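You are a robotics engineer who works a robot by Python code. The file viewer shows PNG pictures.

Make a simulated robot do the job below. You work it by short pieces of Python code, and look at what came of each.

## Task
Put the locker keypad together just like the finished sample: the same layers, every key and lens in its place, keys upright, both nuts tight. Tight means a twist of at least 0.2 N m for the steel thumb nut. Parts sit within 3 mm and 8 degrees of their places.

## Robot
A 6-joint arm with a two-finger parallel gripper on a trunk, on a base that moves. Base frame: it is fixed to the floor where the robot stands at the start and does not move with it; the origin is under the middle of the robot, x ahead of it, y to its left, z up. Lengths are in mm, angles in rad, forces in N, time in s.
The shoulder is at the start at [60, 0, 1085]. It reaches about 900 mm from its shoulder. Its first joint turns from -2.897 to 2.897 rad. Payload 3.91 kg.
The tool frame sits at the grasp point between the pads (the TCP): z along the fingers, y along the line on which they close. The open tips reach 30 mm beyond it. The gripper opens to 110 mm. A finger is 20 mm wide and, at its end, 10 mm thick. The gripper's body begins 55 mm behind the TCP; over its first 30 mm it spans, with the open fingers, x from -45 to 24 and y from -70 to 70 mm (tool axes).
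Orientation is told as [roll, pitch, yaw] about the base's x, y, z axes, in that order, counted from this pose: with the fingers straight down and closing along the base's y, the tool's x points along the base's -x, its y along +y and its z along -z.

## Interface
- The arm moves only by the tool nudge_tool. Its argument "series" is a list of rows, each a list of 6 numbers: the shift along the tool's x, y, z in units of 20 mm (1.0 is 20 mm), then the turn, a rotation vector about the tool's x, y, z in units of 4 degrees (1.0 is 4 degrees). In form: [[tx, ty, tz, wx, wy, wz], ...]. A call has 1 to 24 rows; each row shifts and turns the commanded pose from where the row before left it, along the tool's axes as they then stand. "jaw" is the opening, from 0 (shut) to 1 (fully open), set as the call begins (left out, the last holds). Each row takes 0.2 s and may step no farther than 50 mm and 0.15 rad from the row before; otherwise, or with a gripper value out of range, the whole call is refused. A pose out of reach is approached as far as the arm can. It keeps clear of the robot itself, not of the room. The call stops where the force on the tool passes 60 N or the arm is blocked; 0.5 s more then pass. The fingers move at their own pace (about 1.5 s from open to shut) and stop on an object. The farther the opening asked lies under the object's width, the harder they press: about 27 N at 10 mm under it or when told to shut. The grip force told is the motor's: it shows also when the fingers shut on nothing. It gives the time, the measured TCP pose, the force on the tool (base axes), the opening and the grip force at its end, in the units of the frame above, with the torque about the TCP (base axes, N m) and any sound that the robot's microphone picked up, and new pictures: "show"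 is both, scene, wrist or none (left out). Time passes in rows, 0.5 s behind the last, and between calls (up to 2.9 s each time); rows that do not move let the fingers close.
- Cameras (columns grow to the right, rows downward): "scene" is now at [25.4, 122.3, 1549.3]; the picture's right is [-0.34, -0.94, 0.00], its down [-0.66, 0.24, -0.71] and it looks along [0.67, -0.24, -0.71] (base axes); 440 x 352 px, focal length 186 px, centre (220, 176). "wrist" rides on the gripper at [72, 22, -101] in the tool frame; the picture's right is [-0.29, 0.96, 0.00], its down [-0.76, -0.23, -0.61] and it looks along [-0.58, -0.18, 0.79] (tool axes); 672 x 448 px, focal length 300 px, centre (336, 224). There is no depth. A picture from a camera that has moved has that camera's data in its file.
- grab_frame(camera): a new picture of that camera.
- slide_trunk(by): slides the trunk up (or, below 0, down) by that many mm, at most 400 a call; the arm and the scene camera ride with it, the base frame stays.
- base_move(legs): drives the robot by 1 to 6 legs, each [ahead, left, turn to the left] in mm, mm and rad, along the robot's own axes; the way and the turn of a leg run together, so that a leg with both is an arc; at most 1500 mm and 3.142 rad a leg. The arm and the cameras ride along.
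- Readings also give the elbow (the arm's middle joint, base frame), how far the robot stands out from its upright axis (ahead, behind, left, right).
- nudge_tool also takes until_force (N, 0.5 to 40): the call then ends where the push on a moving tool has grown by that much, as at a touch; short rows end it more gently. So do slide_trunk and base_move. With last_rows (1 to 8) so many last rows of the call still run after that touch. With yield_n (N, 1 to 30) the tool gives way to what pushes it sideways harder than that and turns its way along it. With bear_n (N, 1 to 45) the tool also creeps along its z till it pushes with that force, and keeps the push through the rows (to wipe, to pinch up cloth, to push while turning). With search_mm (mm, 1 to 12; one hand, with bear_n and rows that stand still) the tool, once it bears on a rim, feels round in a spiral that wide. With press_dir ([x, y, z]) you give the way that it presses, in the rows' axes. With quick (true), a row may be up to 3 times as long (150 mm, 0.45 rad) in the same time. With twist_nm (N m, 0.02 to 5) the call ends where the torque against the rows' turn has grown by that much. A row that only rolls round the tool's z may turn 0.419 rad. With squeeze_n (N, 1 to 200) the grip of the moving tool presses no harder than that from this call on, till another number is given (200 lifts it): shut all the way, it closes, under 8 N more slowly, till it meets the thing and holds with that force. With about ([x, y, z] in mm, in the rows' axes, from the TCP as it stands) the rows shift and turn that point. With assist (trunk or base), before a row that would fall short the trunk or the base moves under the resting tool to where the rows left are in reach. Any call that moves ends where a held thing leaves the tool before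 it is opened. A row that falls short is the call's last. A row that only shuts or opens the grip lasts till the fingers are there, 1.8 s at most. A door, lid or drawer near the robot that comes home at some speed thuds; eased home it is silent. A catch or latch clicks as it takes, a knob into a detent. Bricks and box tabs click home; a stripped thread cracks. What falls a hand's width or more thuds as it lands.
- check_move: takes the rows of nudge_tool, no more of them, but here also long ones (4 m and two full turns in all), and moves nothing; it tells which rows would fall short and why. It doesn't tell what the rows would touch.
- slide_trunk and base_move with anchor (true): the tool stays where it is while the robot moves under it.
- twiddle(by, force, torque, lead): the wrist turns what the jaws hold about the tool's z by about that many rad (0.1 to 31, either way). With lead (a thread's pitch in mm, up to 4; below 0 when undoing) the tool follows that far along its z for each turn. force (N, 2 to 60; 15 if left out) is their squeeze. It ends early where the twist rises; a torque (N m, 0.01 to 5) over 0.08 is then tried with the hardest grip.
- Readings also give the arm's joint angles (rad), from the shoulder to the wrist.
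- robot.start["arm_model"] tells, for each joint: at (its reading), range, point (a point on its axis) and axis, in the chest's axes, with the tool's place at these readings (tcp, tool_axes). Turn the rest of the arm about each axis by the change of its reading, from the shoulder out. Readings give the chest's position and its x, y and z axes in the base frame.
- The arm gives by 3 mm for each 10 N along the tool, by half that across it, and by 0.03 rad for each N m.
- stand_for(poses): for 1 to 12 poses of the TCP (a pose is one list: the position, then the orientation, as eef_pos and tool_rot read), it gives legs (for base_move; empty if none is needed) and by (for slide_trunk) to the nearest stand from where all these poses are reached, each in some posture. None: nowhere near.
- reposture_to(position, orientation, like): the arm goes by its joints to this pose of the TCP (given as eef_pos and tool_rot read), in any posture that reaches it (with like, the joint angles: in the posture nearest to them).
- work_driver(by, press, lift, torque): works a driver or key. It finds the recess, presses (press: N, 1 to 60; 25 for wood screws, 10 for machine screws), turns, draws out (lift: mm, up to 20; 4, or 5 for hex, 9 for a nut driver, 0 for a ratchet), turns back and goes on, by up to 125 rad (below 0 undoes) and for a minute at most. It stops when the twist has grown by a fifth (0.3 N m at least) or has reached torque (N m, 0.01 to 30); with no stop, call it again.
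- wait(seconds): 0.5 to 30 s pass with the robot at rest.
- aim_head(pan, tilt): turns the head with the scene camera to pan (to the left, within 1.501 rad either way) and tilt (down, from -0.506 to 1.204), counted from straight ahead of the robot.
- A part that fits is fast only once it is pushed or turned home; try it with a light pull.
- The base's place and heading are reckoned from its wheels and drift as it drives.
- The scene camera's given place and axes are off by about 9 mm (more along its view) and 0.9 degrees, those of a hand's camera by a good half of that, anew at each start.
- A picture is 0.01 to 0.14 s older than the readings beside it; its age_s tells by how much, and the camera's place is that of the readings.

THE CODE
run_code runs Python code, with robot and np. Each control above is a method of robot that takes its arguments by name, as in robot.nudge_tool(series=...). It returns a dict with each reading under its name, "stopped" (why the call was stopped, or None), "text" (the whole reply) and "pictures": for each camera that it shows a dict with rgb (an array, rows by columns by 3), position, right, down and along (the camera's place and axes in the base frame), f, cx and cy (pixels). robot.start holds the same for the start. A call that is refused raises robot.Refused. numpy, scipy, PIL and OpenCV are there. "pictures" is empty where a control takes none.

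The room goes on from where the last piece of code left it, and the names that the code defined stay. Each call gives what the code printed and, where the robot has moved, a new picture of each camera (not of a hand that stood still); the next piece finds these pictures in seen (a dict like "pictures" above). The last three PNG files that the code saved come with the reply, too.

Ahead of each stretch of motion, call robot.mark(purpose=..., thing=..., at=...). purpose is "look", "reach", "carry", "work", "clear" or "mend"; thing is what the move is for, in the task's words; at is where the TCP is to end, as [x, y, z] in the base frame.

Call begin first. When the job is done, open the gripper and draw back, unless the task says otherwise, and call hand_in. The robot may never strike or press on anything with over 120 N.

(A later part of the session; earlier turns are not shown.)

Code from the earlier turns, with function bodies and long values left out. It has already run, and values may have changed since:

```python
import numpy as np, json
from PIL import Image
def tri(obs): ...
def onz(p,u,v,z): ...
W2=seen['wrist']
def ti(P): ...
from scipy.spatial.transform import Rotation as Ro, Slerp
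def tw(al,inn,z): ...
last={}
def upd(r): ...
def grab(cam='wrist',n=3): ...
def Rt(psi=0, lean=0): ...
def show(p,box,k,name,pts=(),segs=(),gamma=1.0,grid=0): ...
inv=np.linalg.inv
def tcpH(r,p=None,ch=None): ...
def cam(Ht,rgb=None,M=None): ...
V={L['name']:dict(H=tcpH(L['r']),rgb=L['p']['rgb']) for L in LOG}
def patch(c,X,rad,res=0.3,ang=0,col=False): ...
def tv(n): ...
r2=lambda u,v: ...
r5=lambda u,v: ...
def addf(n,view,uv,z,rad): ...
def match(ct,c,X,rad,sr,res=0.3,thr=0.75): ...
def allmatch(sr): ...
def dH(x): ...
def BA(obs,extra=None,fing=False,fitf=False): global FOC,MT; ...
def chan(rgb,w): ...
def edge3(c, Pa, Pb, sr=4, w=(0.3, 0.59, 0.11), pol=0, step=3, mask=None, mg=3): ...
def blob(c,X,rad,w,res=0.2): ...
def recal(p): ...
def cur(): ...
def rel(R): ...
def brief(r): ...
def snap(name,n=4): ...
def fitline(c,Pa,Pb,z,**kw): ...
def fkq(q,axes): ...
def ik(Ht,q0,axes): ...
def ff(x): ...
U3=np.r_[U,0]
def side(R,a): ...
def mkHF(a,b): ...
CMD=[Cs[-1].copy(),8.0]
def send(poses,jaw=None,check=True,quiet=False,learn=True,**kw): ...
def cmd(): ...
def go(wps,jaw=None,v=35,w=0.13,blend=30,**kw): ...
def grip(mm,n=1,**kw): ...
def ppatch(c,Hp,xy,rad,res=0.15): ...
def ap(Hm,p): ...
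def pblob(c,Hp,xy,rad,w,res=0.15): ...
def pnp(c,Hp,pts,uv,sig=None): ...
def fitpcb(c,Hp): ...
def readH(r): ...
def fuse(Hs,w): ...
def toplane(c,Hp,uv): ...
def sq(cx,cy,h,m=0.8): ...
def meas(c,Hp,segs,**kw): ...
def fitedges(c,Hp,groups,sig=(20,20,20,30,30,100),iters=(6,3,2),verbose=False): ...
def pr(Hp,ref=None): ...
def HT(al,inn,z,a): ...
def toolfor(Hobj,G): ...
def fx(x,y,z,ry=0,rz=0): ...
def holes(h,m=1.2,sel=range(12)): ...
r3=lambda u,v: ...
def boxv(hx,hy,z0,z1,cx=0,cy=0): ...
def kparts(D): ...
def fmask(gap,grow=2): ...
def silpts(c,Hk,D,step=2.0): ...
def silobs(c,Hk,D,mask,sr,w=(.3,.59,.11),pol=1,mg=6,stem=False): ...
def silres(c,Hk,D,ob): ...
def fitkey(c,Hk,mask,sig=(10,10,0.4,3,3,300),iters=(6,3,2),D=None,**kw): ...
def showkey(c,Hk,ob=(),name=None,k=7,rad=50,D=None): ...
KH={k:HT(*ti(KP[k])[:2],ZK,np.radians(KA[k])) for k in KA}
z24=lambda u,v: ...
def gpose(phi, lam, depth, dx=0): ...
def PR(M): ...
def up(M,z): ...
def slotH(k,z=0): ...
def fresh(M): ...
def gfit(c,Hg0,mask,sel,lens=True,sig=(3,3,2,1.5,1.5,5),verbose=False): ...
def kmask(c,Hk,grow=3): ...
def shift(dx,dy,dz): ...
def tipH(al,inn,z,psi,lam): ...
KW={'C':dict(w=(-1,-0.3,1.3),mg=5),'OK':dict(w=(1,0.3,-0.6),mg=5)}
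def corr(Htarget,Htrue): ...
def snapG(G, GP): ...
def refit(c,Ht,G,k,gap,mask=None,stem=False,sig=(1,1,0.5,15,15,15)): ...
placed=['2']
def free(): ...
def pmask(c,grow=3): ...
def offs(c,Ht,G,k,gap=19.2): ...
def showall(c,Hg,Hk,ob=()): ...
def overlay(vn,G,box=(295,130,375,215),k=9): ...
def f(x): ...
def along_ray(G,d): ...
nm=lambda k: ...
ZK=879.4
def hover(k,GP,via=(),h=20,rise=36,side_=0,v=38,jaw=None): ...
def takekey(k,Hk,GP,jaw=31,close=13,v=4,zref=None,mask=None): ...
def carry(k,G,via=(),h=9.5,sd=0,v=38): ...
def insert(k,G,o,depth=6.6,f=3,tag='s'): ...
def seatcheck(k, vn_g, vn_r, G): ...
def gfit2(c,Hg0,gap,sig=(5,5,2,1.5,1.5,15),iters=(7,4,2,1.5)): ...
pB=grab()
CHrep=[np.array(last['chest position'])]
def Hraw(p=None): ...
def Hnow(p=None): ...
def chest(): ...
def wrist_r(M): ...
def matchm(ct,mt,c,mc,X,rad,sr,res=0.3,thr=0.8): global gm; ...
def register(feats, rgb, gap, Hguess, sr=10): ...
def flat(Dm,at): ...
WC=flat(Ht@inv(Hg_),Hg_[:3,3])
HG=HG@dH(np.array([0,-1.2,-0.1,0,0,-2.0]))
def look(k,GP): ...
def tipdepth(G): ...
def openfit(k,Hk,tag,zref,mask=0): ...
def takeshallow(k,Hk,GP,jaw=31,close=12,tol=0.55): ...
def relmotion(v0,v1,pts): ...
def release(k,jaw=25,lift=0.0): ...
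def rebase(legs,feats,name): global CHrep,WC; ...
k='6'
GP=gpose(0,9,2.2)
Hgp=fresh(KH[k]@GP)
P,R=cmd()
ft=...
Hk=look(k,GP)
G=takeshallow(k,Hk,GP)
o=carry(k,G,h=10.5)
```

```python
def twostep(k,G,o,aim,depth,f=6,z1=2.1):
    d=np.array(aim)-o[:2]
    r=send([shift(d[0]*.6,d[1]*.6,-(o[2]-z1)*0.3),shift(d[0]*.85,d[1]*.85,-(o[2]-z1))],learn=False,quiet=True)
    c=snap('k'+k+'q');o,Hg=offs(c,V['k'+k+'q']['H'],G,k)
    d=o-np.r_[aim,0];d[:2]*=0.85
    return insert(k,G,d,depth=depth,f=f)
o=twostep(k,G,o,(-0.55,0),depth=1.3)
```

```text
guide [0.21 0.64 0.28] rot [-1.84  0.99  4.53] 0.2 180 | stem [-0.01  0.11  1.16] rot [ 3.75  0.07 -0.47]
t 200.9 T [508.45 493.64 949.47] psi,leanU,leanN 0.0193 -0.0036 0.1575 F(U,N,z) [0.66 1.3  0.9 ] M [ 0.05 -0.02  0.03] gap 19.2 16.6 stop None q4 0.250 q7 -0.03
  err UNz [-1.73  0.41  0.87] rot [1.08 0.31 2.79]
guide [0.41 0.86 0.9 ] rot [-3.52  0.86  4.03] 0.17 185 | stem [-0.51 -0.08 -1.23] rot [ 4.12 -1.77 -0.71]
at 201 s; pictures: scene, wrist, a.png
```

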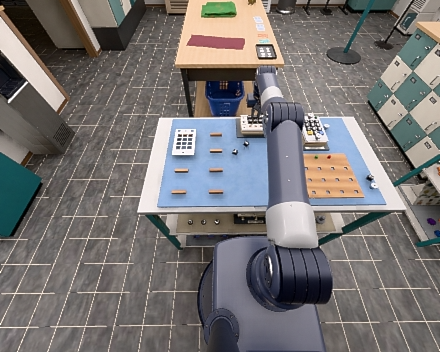

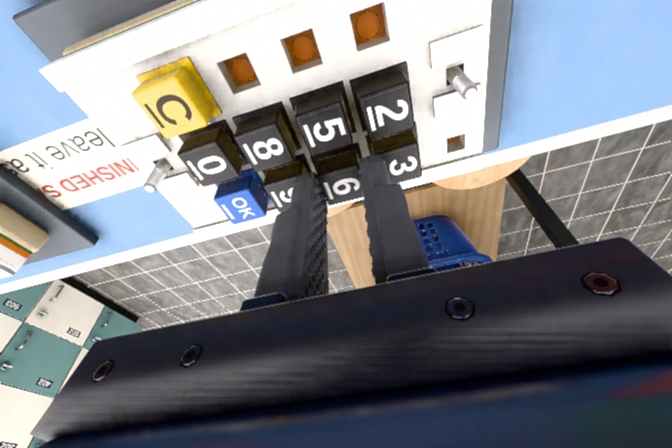

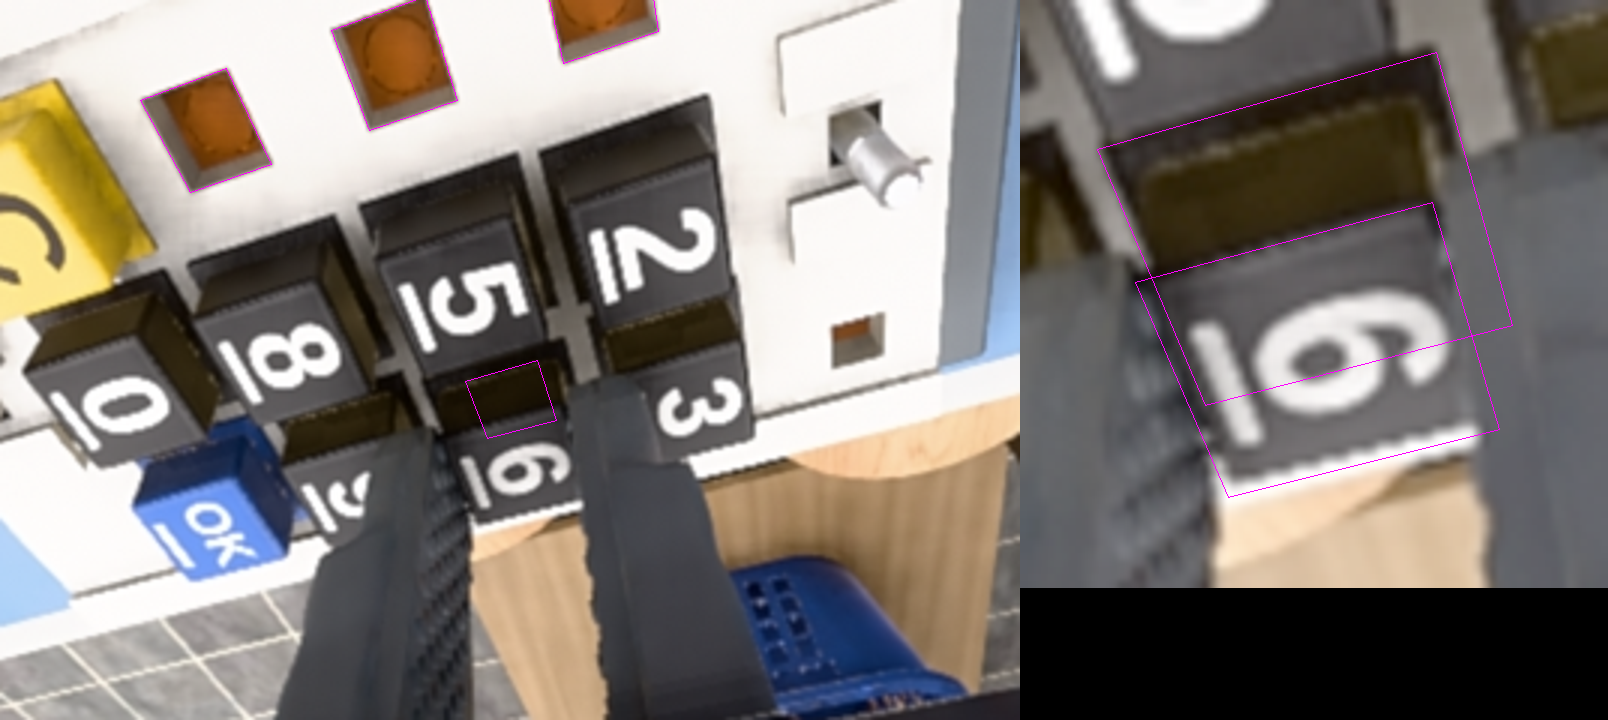

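```python
release('6',24);d=seatcheck('6','k6g','k6r',G);assert np.abs(d).max()<1.2
HG=HG@dH(np.array([0.2,0.8,0.2,0,0,4.0]))
k='4';GP=gpose(0,0,7);Hk=hover(k,GP,via=[(tw(480,400,985),Rt(np.radians(65),0.05))])
G=takekey(k,Hk,GP)
o=carry(k,G,h=10)
```

```text
t 201.9 T [508.63 492.77 949.12] psi,leanU,leanN 0.0208 -0.0029 0.1569 F(U,N,z) [-0.86 -0.24  1.9 ] M [-0.01  0.01  0.  ] gap 23.8 0.1 stop None q4 0.258 q7 -0.04
  | mean force: [-0.95, 1.18, 1.87]
  err UNz [-1.55 -0.46  0.53] rot [ 0.4  -0.62  4.13]
key 6 print lies [-0.3  -0.15] from its seat, match 0.98 184
wrist r 581.3 [2.36 0.   0.  ]
t 206.4 T [461.9  352.9  922.76] psi,leanU,leanN 2.3575 -0.0025 -0.0017 F(U,N,z) [ 0.04 -0.31 -0.2 ] M [ 0.01 -0.    0.03] gap 24.3 0.0 stop None q4 1.030 q7 -2.29
  err UNz [ 0.16 -0.91  0.36] rot [-1.73  2.45  2.05]
[461.73 354.34 879.38] rot [   -0.05    -0.09 -2351.36] 0.08 51 shift [-0.36 -0.38]
 free z [461.55 354.21 878.88] rot [   -0.09    -0.07 -2351.09] 0.04
open: size z 879.28 [461.54 353.6  879.64] rot [   -0.15    -0.11 -2352.66] 0.08 68 in tool [ 0.59  0.54 22.67] want [-0.  0. 23.]
gap 19.2 15.7
held 0.18 45 in tool [ 1.06 -0.14 22.68] rot [ 0.62  3.09 -2.75]
to [509.68 446.06 948.41] [0.02 0.   0.  ] wrist r 671.8
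t 213.6 T [509.63 444.44 948.75] psi,leanU,leanN 0.0222 -0.0035 0.0030 F(U,N,z) [-0.22 -0.06  0.4 ] M [ 0.02 -0.01  0.  ] gap 19.2 16.2 stop None q4 0.435 q7 -0.04
  err UNz [-0.05 -1.63  0.33] rot [-0.06  4.03 -0.73]
guide [-1.02 -0.93 -0.31] rot [-0.28  1.9   0.69] 0.13 94 | stem [-0.6   1.21  4.14] rot [ 4.31 -1.93 -1.41]
at 214 s; pictures: scene, wrist, c.png, b.png, a.png
```

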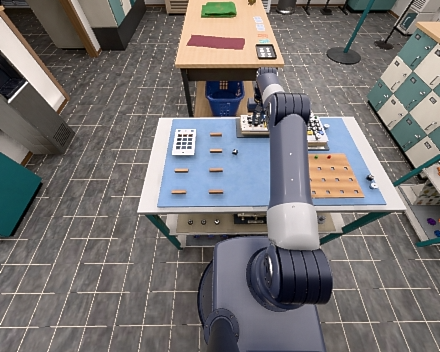

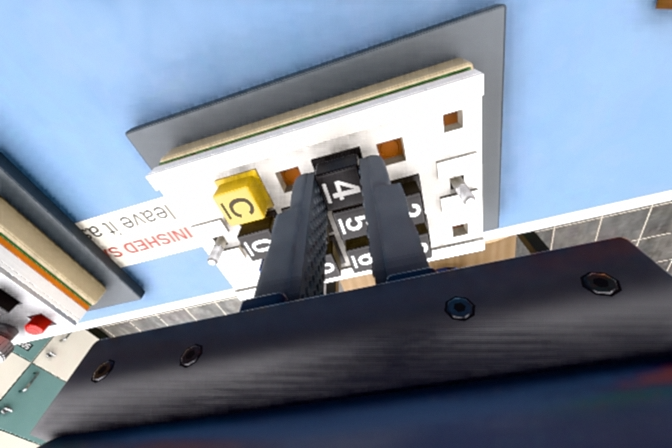

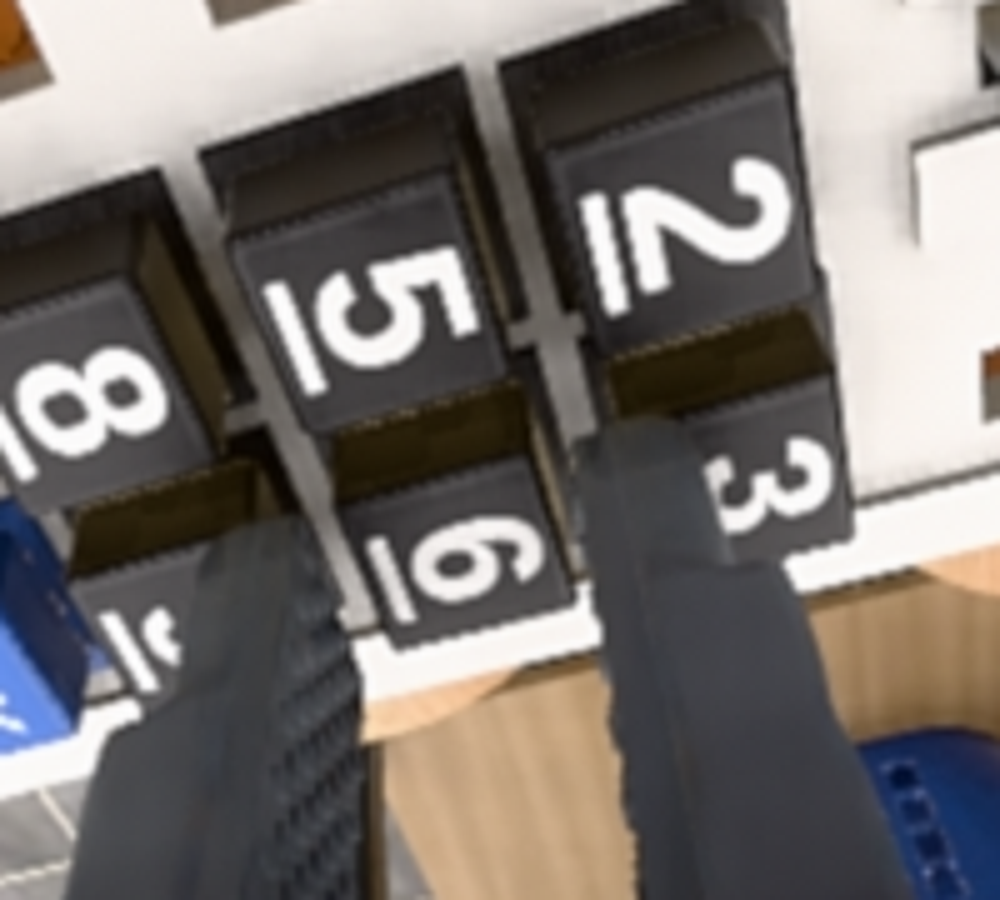

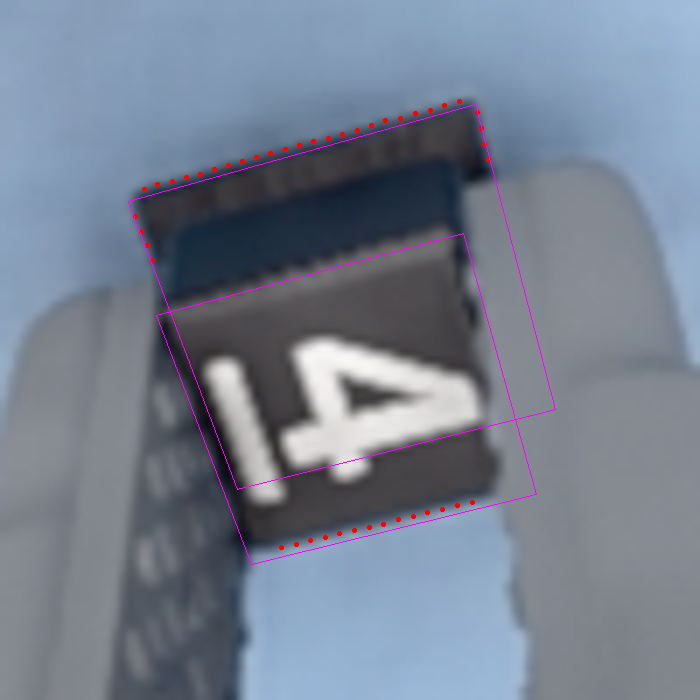

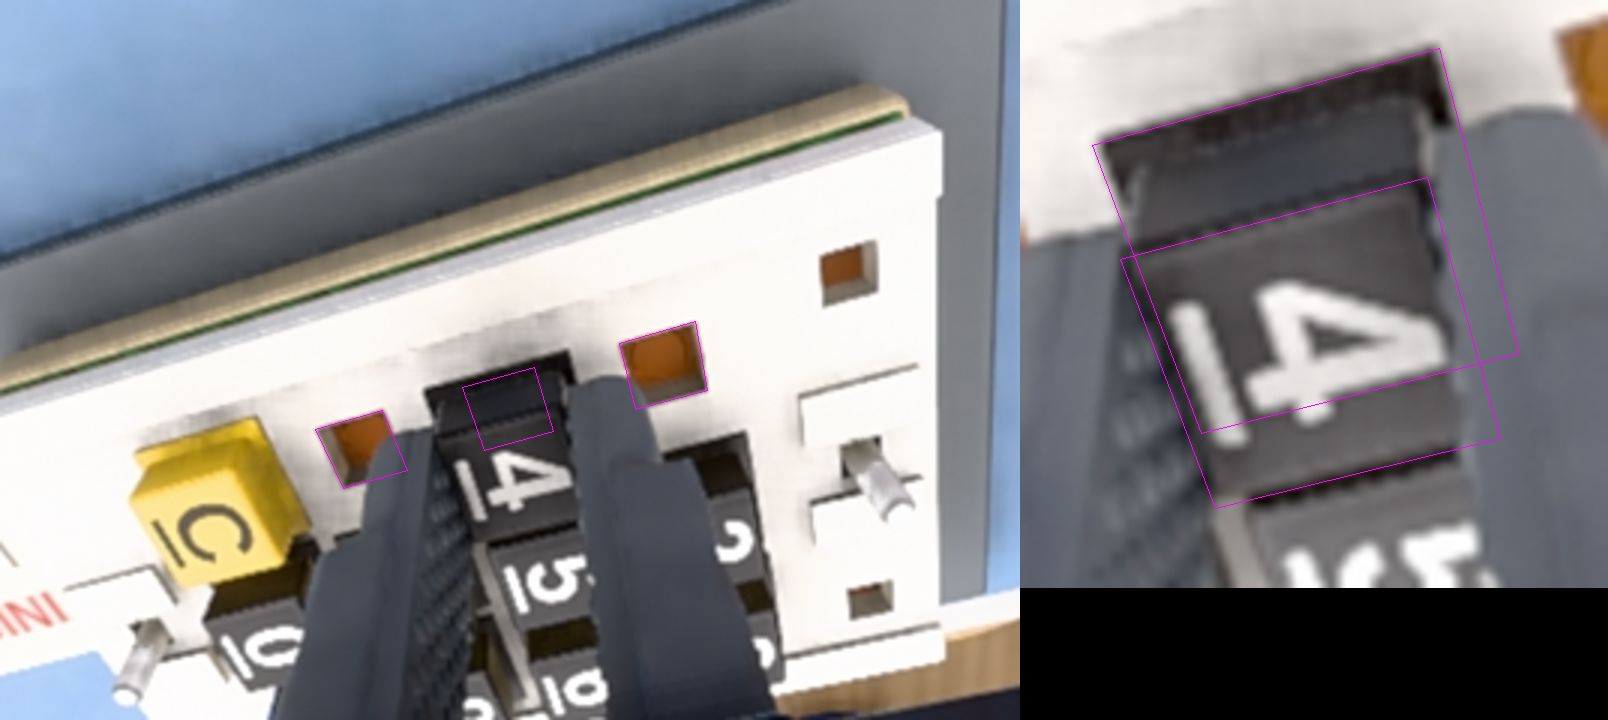

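```python
o=twostep(k,G,o,(-0.4,0.1),depth=5.6,f=5)
```

```text
guide [-0.42 -0.28 -0.36] rot [-1.91  2.2  -0.32] 0.12 93 | stem [-0.52  0.48  2.14] rot [ 5.31 -1.54  0.58]
t 216.0 T [510.42 445.77 939.96] psi,leanU,leanN 0.0231 -0.0029 0.0025 F(U,N,z) [ 1.22 -1.06  2.  ] M [-0.04 -0.05 -0.02] gap 19.2 16.0 stop None q4 0.429 q7 -0.04
  err UNz [-0.52 -0.39  1.29] rot [-0.59  2.97  0.26]
guide [-0.34 -0.79  0.38] rot [-2.13  0.99 -1.89] 0.14 98 | stem [-0.01  0.17 -5.28] rot [ 5.61 -0.46  2.06]
at 216 s; pictures: scene, wrist, a.png
```

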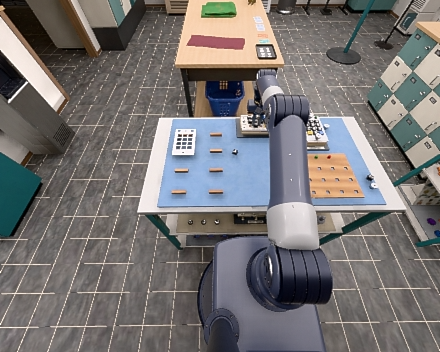

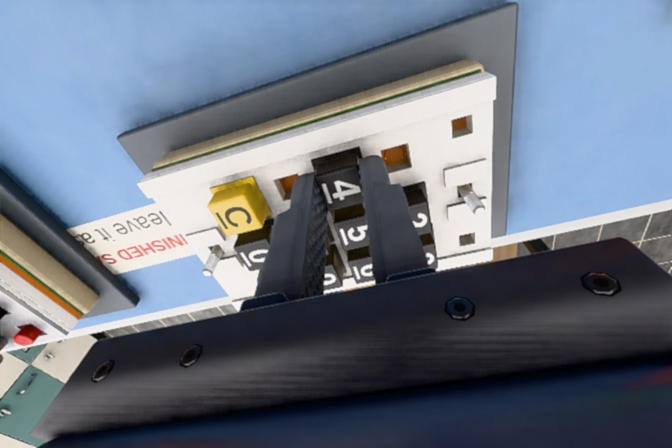

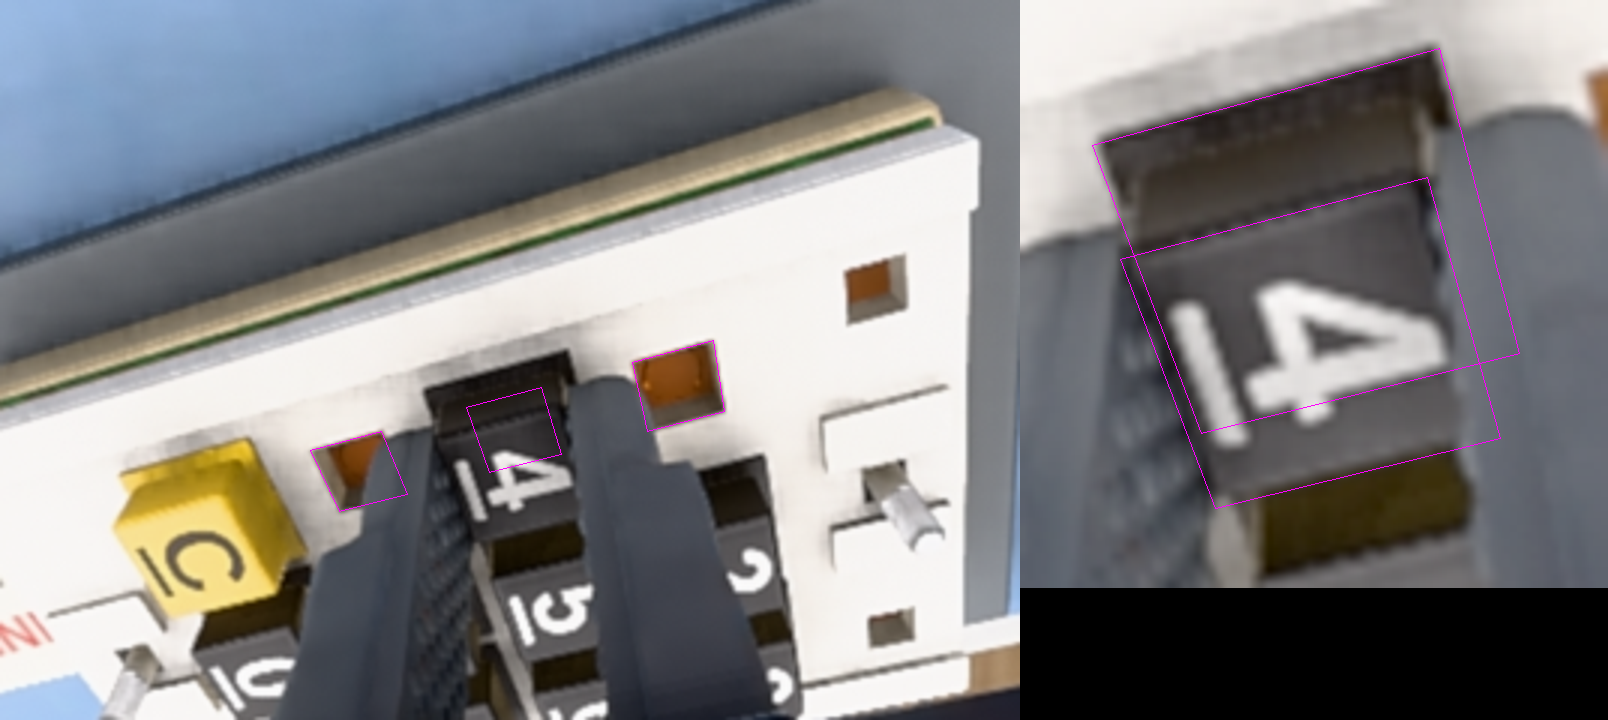

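```python
cB=cam(V['B0']['H'],pB['rgb'])
X,e=tri([(tv('W3'),153.7,165.7),(recal(W2),36.5,286.7)]);print('nut1 by W3/W2',ti(X),e)
for z in(878,880,882): print(z,ti(onz(tv('W3'),153.7,165.7,z)),ti(onz(tv('k9h'),471.5,35.7,z)),ti(onz(tv('W5'),*r5(342,412),z)))
print('nut2',ti(tri([(tv('k9h'),471.5,35.7),(tv('W5'),*r5(342,412))])[0]))
print('red',ti(tri([(tv('W4'),*r5(829,726)),(tv('W6'),*r2(1186,215))])[0]),'green',ti(tri([(tv('W4'),*r5(567,815)),(tv('W5'),*r5(1351,463)),(tv('W6'),*r2(1196,315))])[0]))
a=show(tv('k9h'),(415,0,525,85),7,None,grid=10,gamma=1.3);b=show(tv('B2'),(0,165,100,235),7,None,grid=10)
cc=Image.new('RGB',(1470,595));cc.paste(a,(0,0));cc.paste(b,(770,0));cc.save('a.png')
a=show(tv('kOKh'),(55,230,175,325),6,None,grid=10);b=show(tv('W5'),(245,195,305,255),10,None,grid=10)
cc=Image.new('RGB',(1320,600));cc.paste(a,(0,0));cc.paste(b,(720,0));cc.save('b.png')
```

```text
nut1 by W3/W2 [986.74 125.59 880.57] [1.237985617819356, 1.2379856178196398]
878 [988.23 127.46 878.  ] [889.5  480.52 878.  ] [889.77 481.35 878.  ]
880 [986.68 126.89 880.  ] [888.74 479.2  880.  ] [886.82 480.87 880.  ]
882 [985.13 126.32 882.  ] [887.99 477.88 882.  ] [883.88 480.38 882.  ]
nut2 [889.78 481.11 877.71]
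red [844.25 280.19 880.1 ] green [785.51 278.1  879.82]
at 216 s; pictures: a.png, b.png
```

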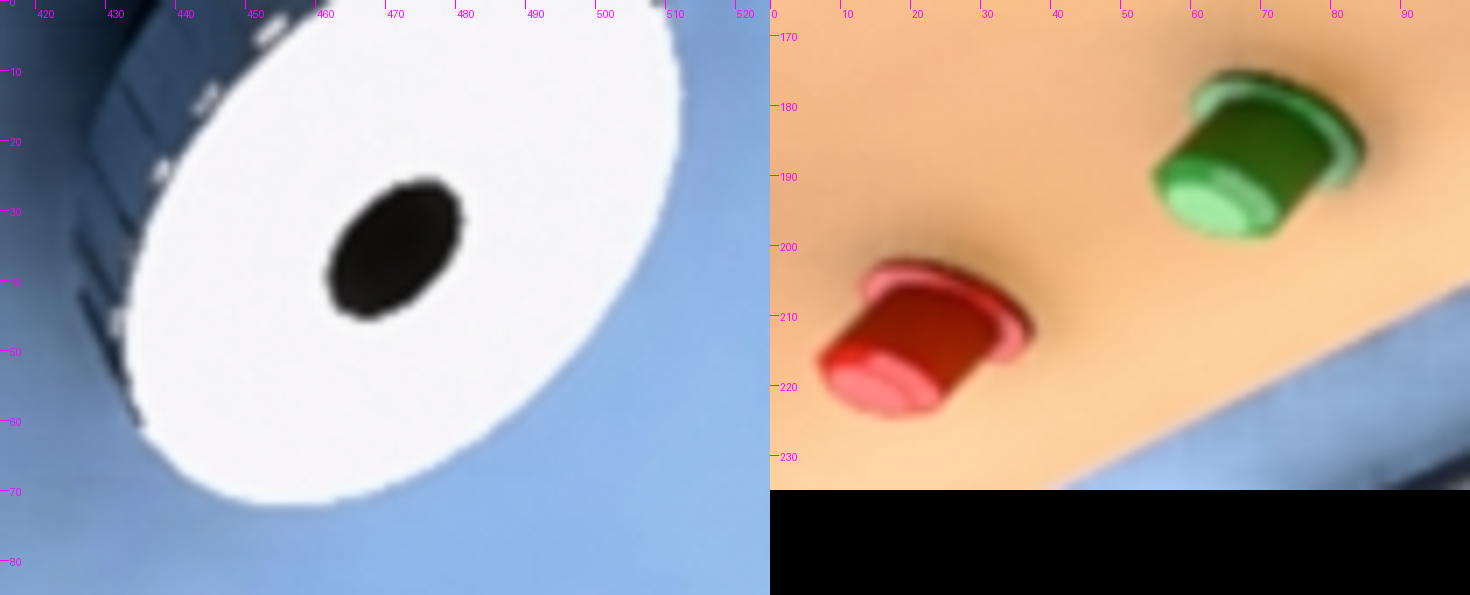

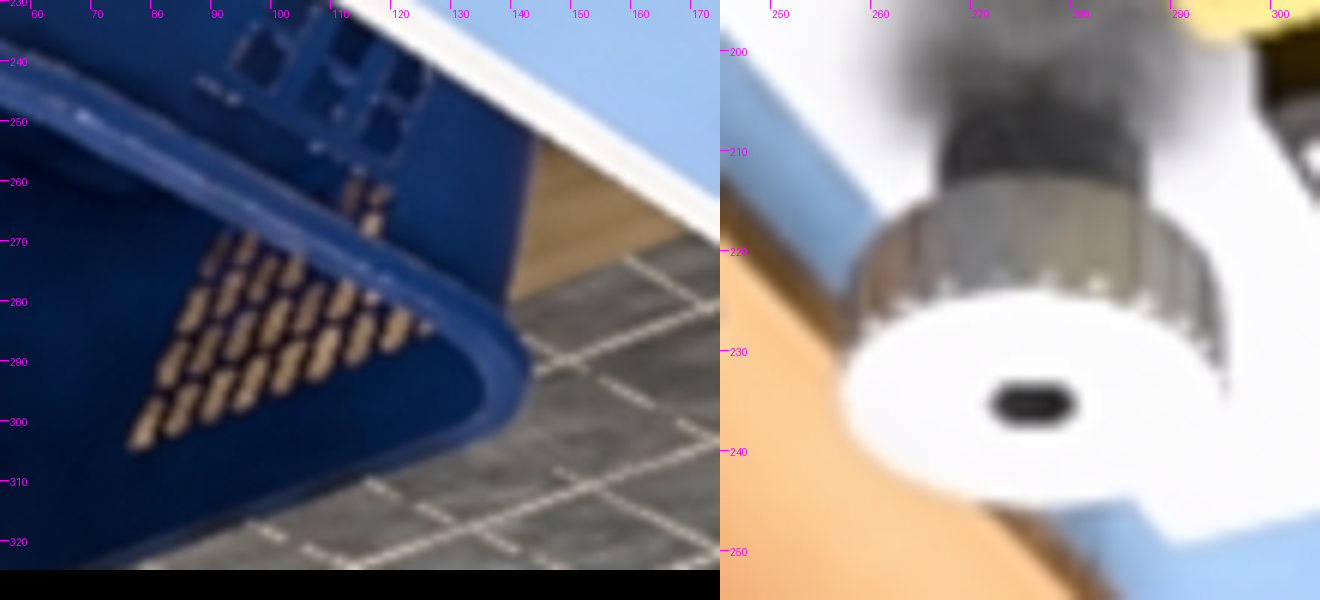

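```python
release('4',25);d=seatcheck('4','k4g','k4r',G);assert np.abs(d).max()<1.2
HG=HG@dH(np.array([-0.4,-0.6,0,0,0,-0.5]))
k='7';GP=gpose(0,0,2.9);Hk=hover(k,GP,via=[(tw(700,300,985),Rt(np.radians(-15)))],rise=38,h=18)
G=takeshallow(k,Hk,GP)
o=carry(k,G,h=10.5,via=[(tw(720,290,990),Rt(np.radians(-15)))])
```

```text
t 216.6 T [509.11 445.17 938.15] psi,leanU,leanN 0.0240 -0.0017 0.0000 F(U,N,z) [-0.16 -0.78  0.2 ] M [-0.01  0.    0.  ] gap 25.0 0.0 stop None q4 0.428 q7 -0.04
  | mean force: [0.44, -0.26, 0.64]
  err UNz [-1.83 -0.99 -0.52] rot [-3.07  1.74  1.14]
key 4 print lies [0.3  0.15] from its seat, match 0.99 87
wrist r 630.5 [-0.7  0.   0. ]
t 221.2 T [990.45 169.97 923.2 ] psi,leanU,leanN -0.6981 -0.0037 0.0016 F(U,N,z) [0.08 0.39 0.4 ] M [-0.05 -0.   -0.02] gap 25.0 0.1 stop None q4 0.750 q7 -0.19
  err UNz [-1.35  0.65 -1.3 ] rot [1.65 3.7  2.7 ]
[992.32 169.8  879.4 ] rot [ -0.01  -0.01 866.39] 0.04 49 shift [ 0.7  -0.09]
 free z [992.35 169.82 879.3 ] rot [ -0.03  -0.   866.43] 0.03
open: size z 879.66 [991.8  170.45 879.76] rot [  0.05  -0.   870.68] 0.06 65 in tool [ 0.76  0.58 30.  ] tip depths [ 0.02 -0.03]
open: size z 878.68 [991.63 170.15 879.26] rot [  0.07  -0.06 872.81] 0.12 66 in tool [ 0.03 -0.89 26.  ] tip depths [4.01 4.  ]
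Traceback (most recent call last):
  File "code102", line 5, in <module>
    G=takeshallow(k,Hk,GP)
  File "code90", line 18, in takeshallow
    if abs(Ga[1,3])>2.5 or abs(tipdepth(Ga).mean()-want)>1.0: raise RuntimeError('off')
                                                              ^^^^^^^^^^^^^^^^^^^^^^^^^
RuntimeError: off
at 223 s; pictures: scene, wrist, c.png, a.png, b.png
```

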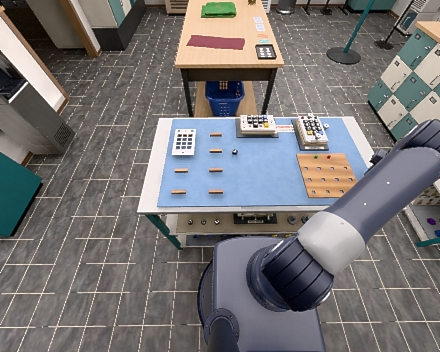

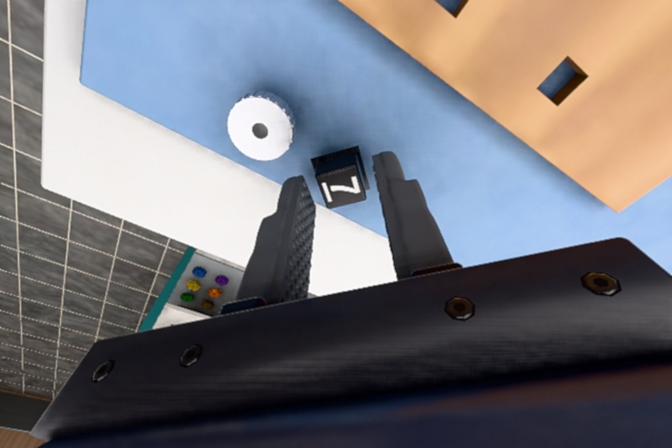

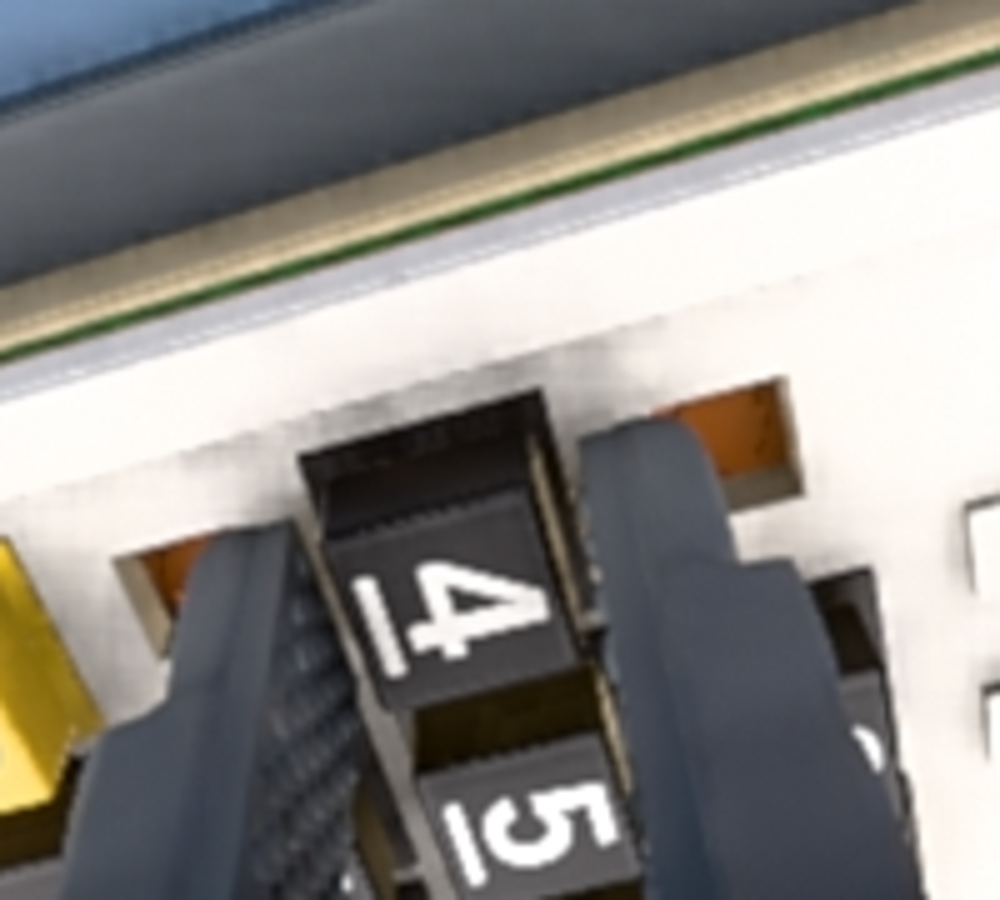

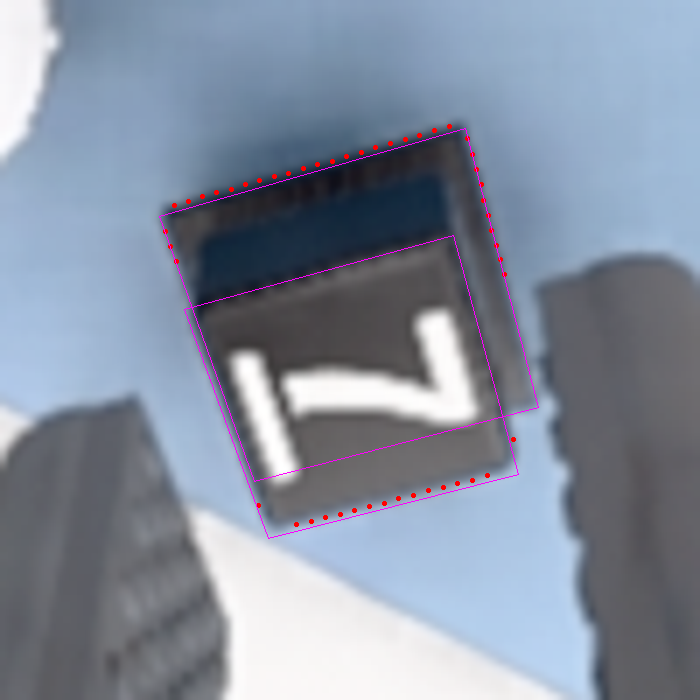

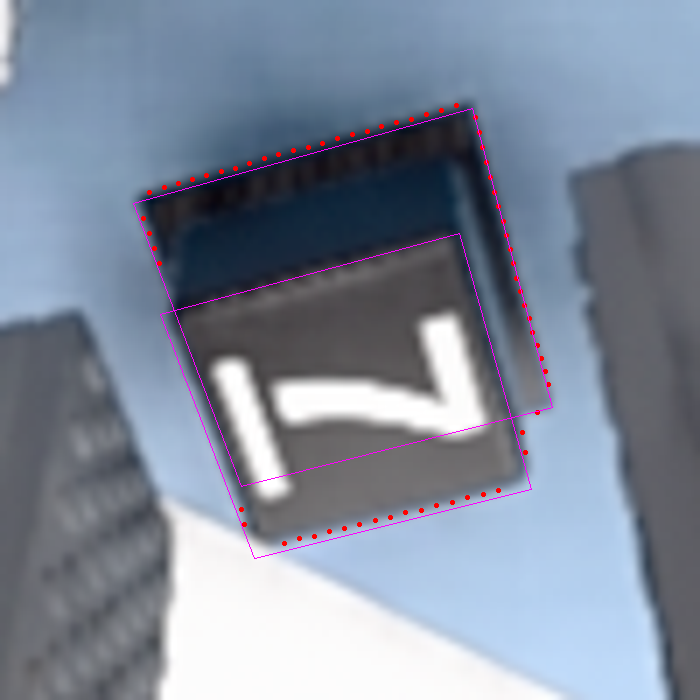

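```python
def closekey(k,Ga,GP,close=12):
    r=grip(close,quiet=True);print('gap',r['finger_gap'],r['finger_force'])
    c=snap('k'+k+'g');Ht=V['k'+k+'g']['H'];G0=snapG(Ga,GP)
    Hk2,e,ob=fitkey(c,Ht@G0,fmask(r['finger_gap'],1),sig=(1,1,0.02,2,2,3),iters=(3,2,2),**KW.get(k,{}));G=inv(Ht)@Hk2
    print('held',round(e,2),len(ob),'in tool',G[:3,3],'rot',Ro.from_matrix((GP@G)[:3,:3]).as_rotvec()*1000,'tip depths',tipdepth(G))
    showkey(c,Hk2,ob,'b.png');return G
Hk1,Ga,Ha=openfit(k,Hk,'a',ZK)
G=closekey(k,Ga,GP)
o=carry(k,G,h=10.5,via=[(tw(720,290,990),Rt(np.radians(-15)))])
```

```text
open: size z 878.68 [991.63 170.15 879.26] rot [  0.01  -0.07 872.8 ] 0.11 66 in tool [ 0.03 -0.89 26.  ] tip depths [4.01 4.  ]
gap 19.2 16.1
held 0.1 46 in tool [ 0.58 -0.31 26.  ] rot [ 0.09 -0.01  0.54] tip depths [4. 4.]
to [537.13 445.8  952.24] [ 0.02  0.   -0.  ] wrist r 673.4
t 229.2 T [536.77 445.85 953.18] psi,leanU,leanN 0.0191 0.0023 0.0038 F(U,N,z) [-0.24  1.37 -0.2 ] M [-0.06 -0.03  0.01] gap 19.2 16.4 stop None q4 0.419 q7 -0.07
  err UNz [-0.36  0.05  0.94] rot [ 3.86 -2.25 -0.  ]
guide [-0.24  0.09  0.09] rot [-0.31  2.96  0.19] 0.16 88 | stem [0.45 0.17 4.81] rot [-2.01 -6.77 -0.2 ]
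at 229 s; pictures: scene, wrist, b.png, a.png
```

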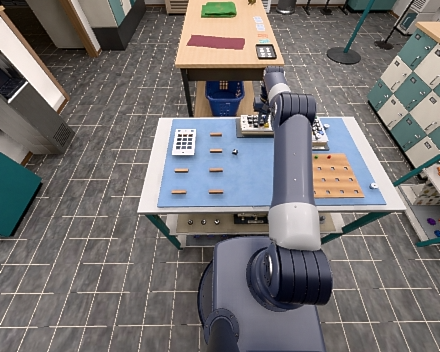

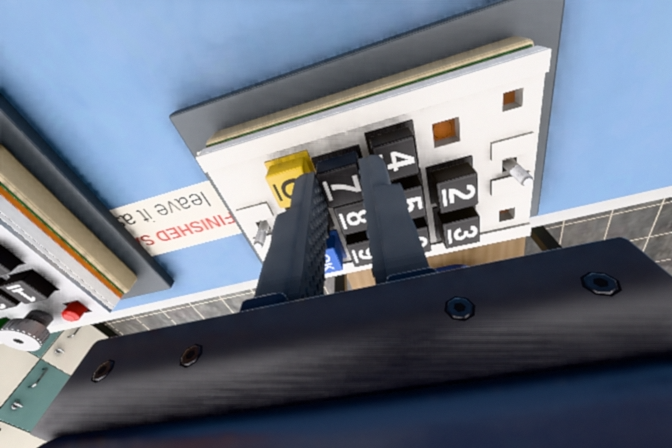

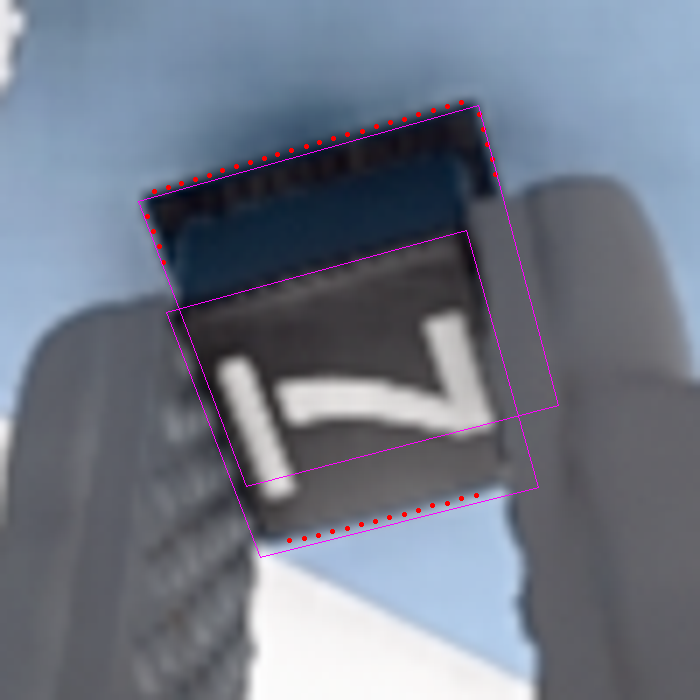

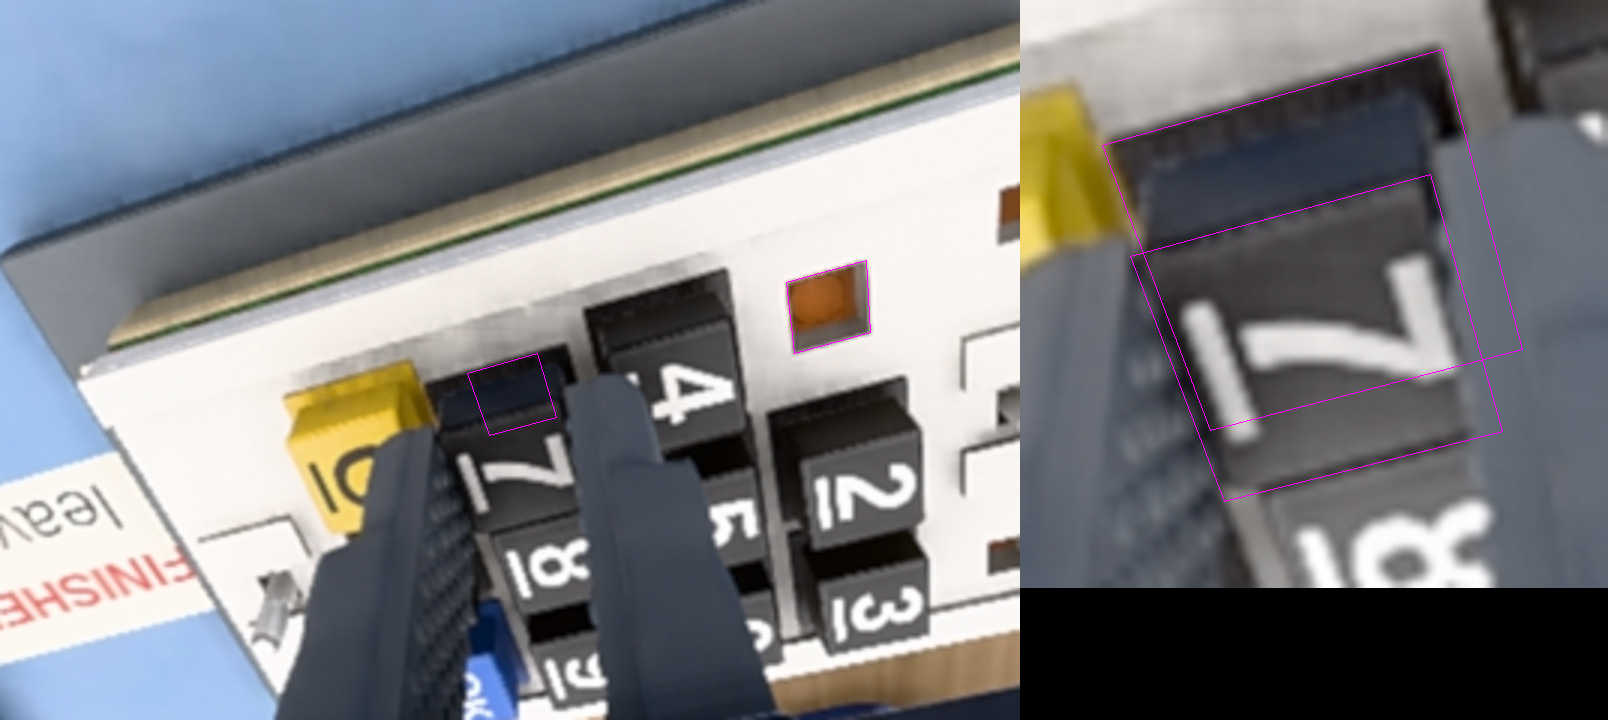

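```python
o=twostep(k,G,o,(-0.35,0),depth=1.0,f=5)
```

```text
guide [-0.4  -0.03 -0.27] rot [-0.77  4.57  0.39] 0.17 91 | stem [-0.48 -0.19  1.39] rot [-2.05 -7.77  0.22]
t 231.1 T [536.44 445.   948.19] psi,leanU,leanN 0.0191 0.0028 0.0058 F(U,N,z) [1.31 0.96 1.4 ] M [0.   0.01 0.03] gap 19.2 16.1 stop None q4 0.428 q7 -0.07
  err UNz [-0.64 -0.24  0.94] rot [ 5.34 -2.43 -0.08]
guide [-0.27  0.35  0.27] rot [-0.73  1.98  0.72] 0.17 91 | stem [-0.26  0.24 -0.33] rot [-2.09 -7.75 -0.8 ]
at 231 s; pictures: scene, wrist, a.png
```

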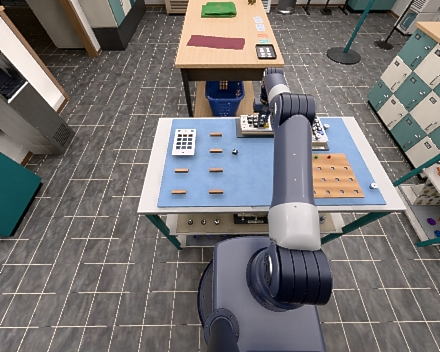

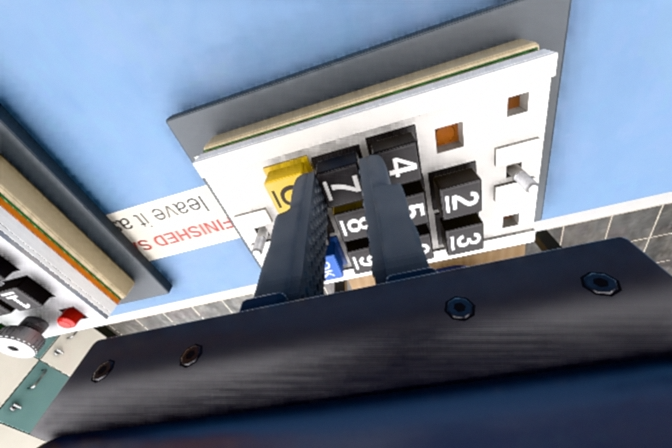

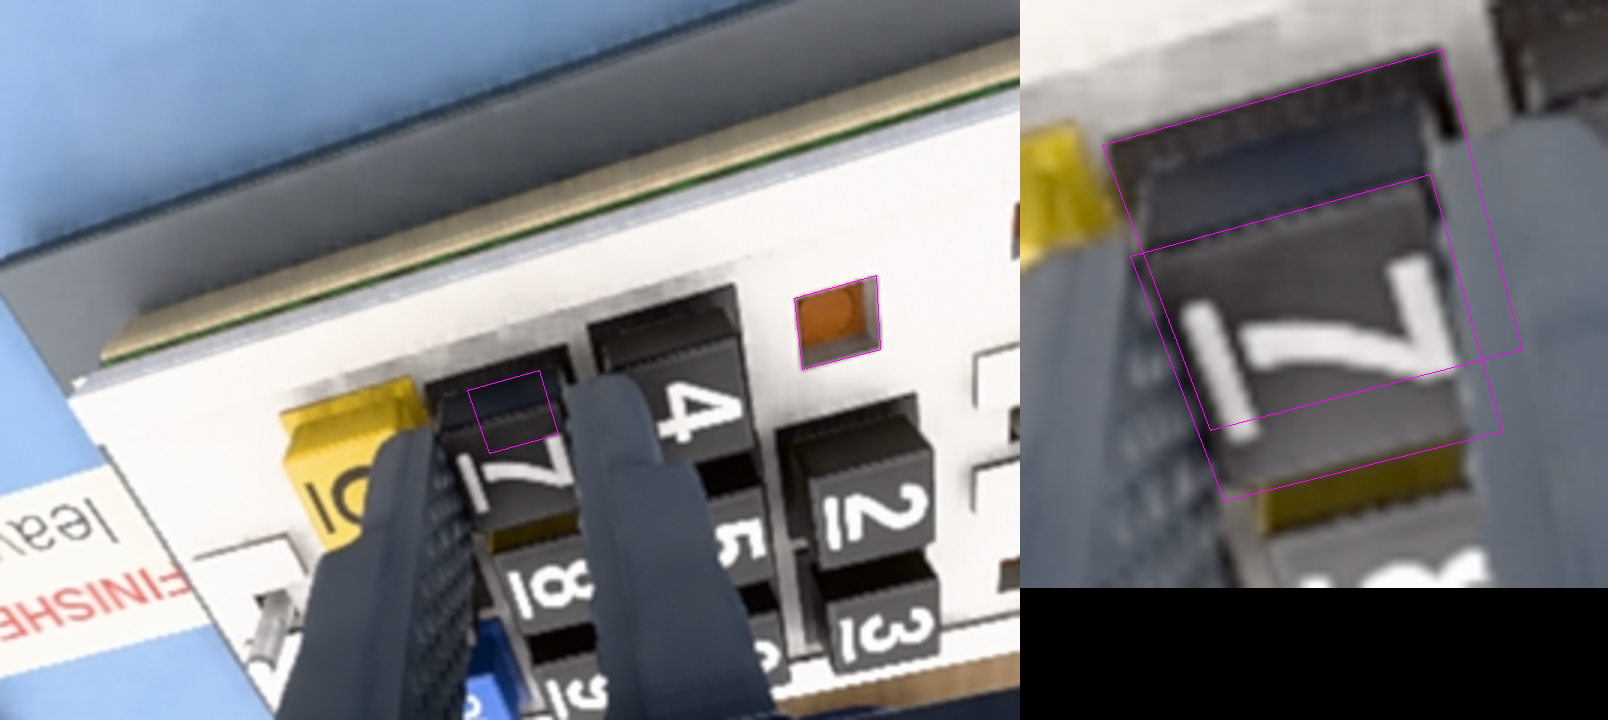

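```python
release('7',24);d=seatcheck('7','k7g','k7r',G)
```

```text
t 231.8 T [536.19 445.04 948.2 ] psi,leanU,leanN 0.0192 0.0020 0.0044 F(U,N,z) [ 0.69 -0.14  2.4 ] M [-0.03  0.03  0.01] gap 24.0 0.0 stop None q4 0.424 q7 -0.07
  | mean force: [0.38, 0.17, 1.54]
  err UNz [-0.89 -0.19  0.95] rot [ 3.93 -1.63  0.04]
key 7 print lies [0.3  0.15] from its seat, match 0.98 91
at 232 s; pictures: scene, wrist, c.png
```

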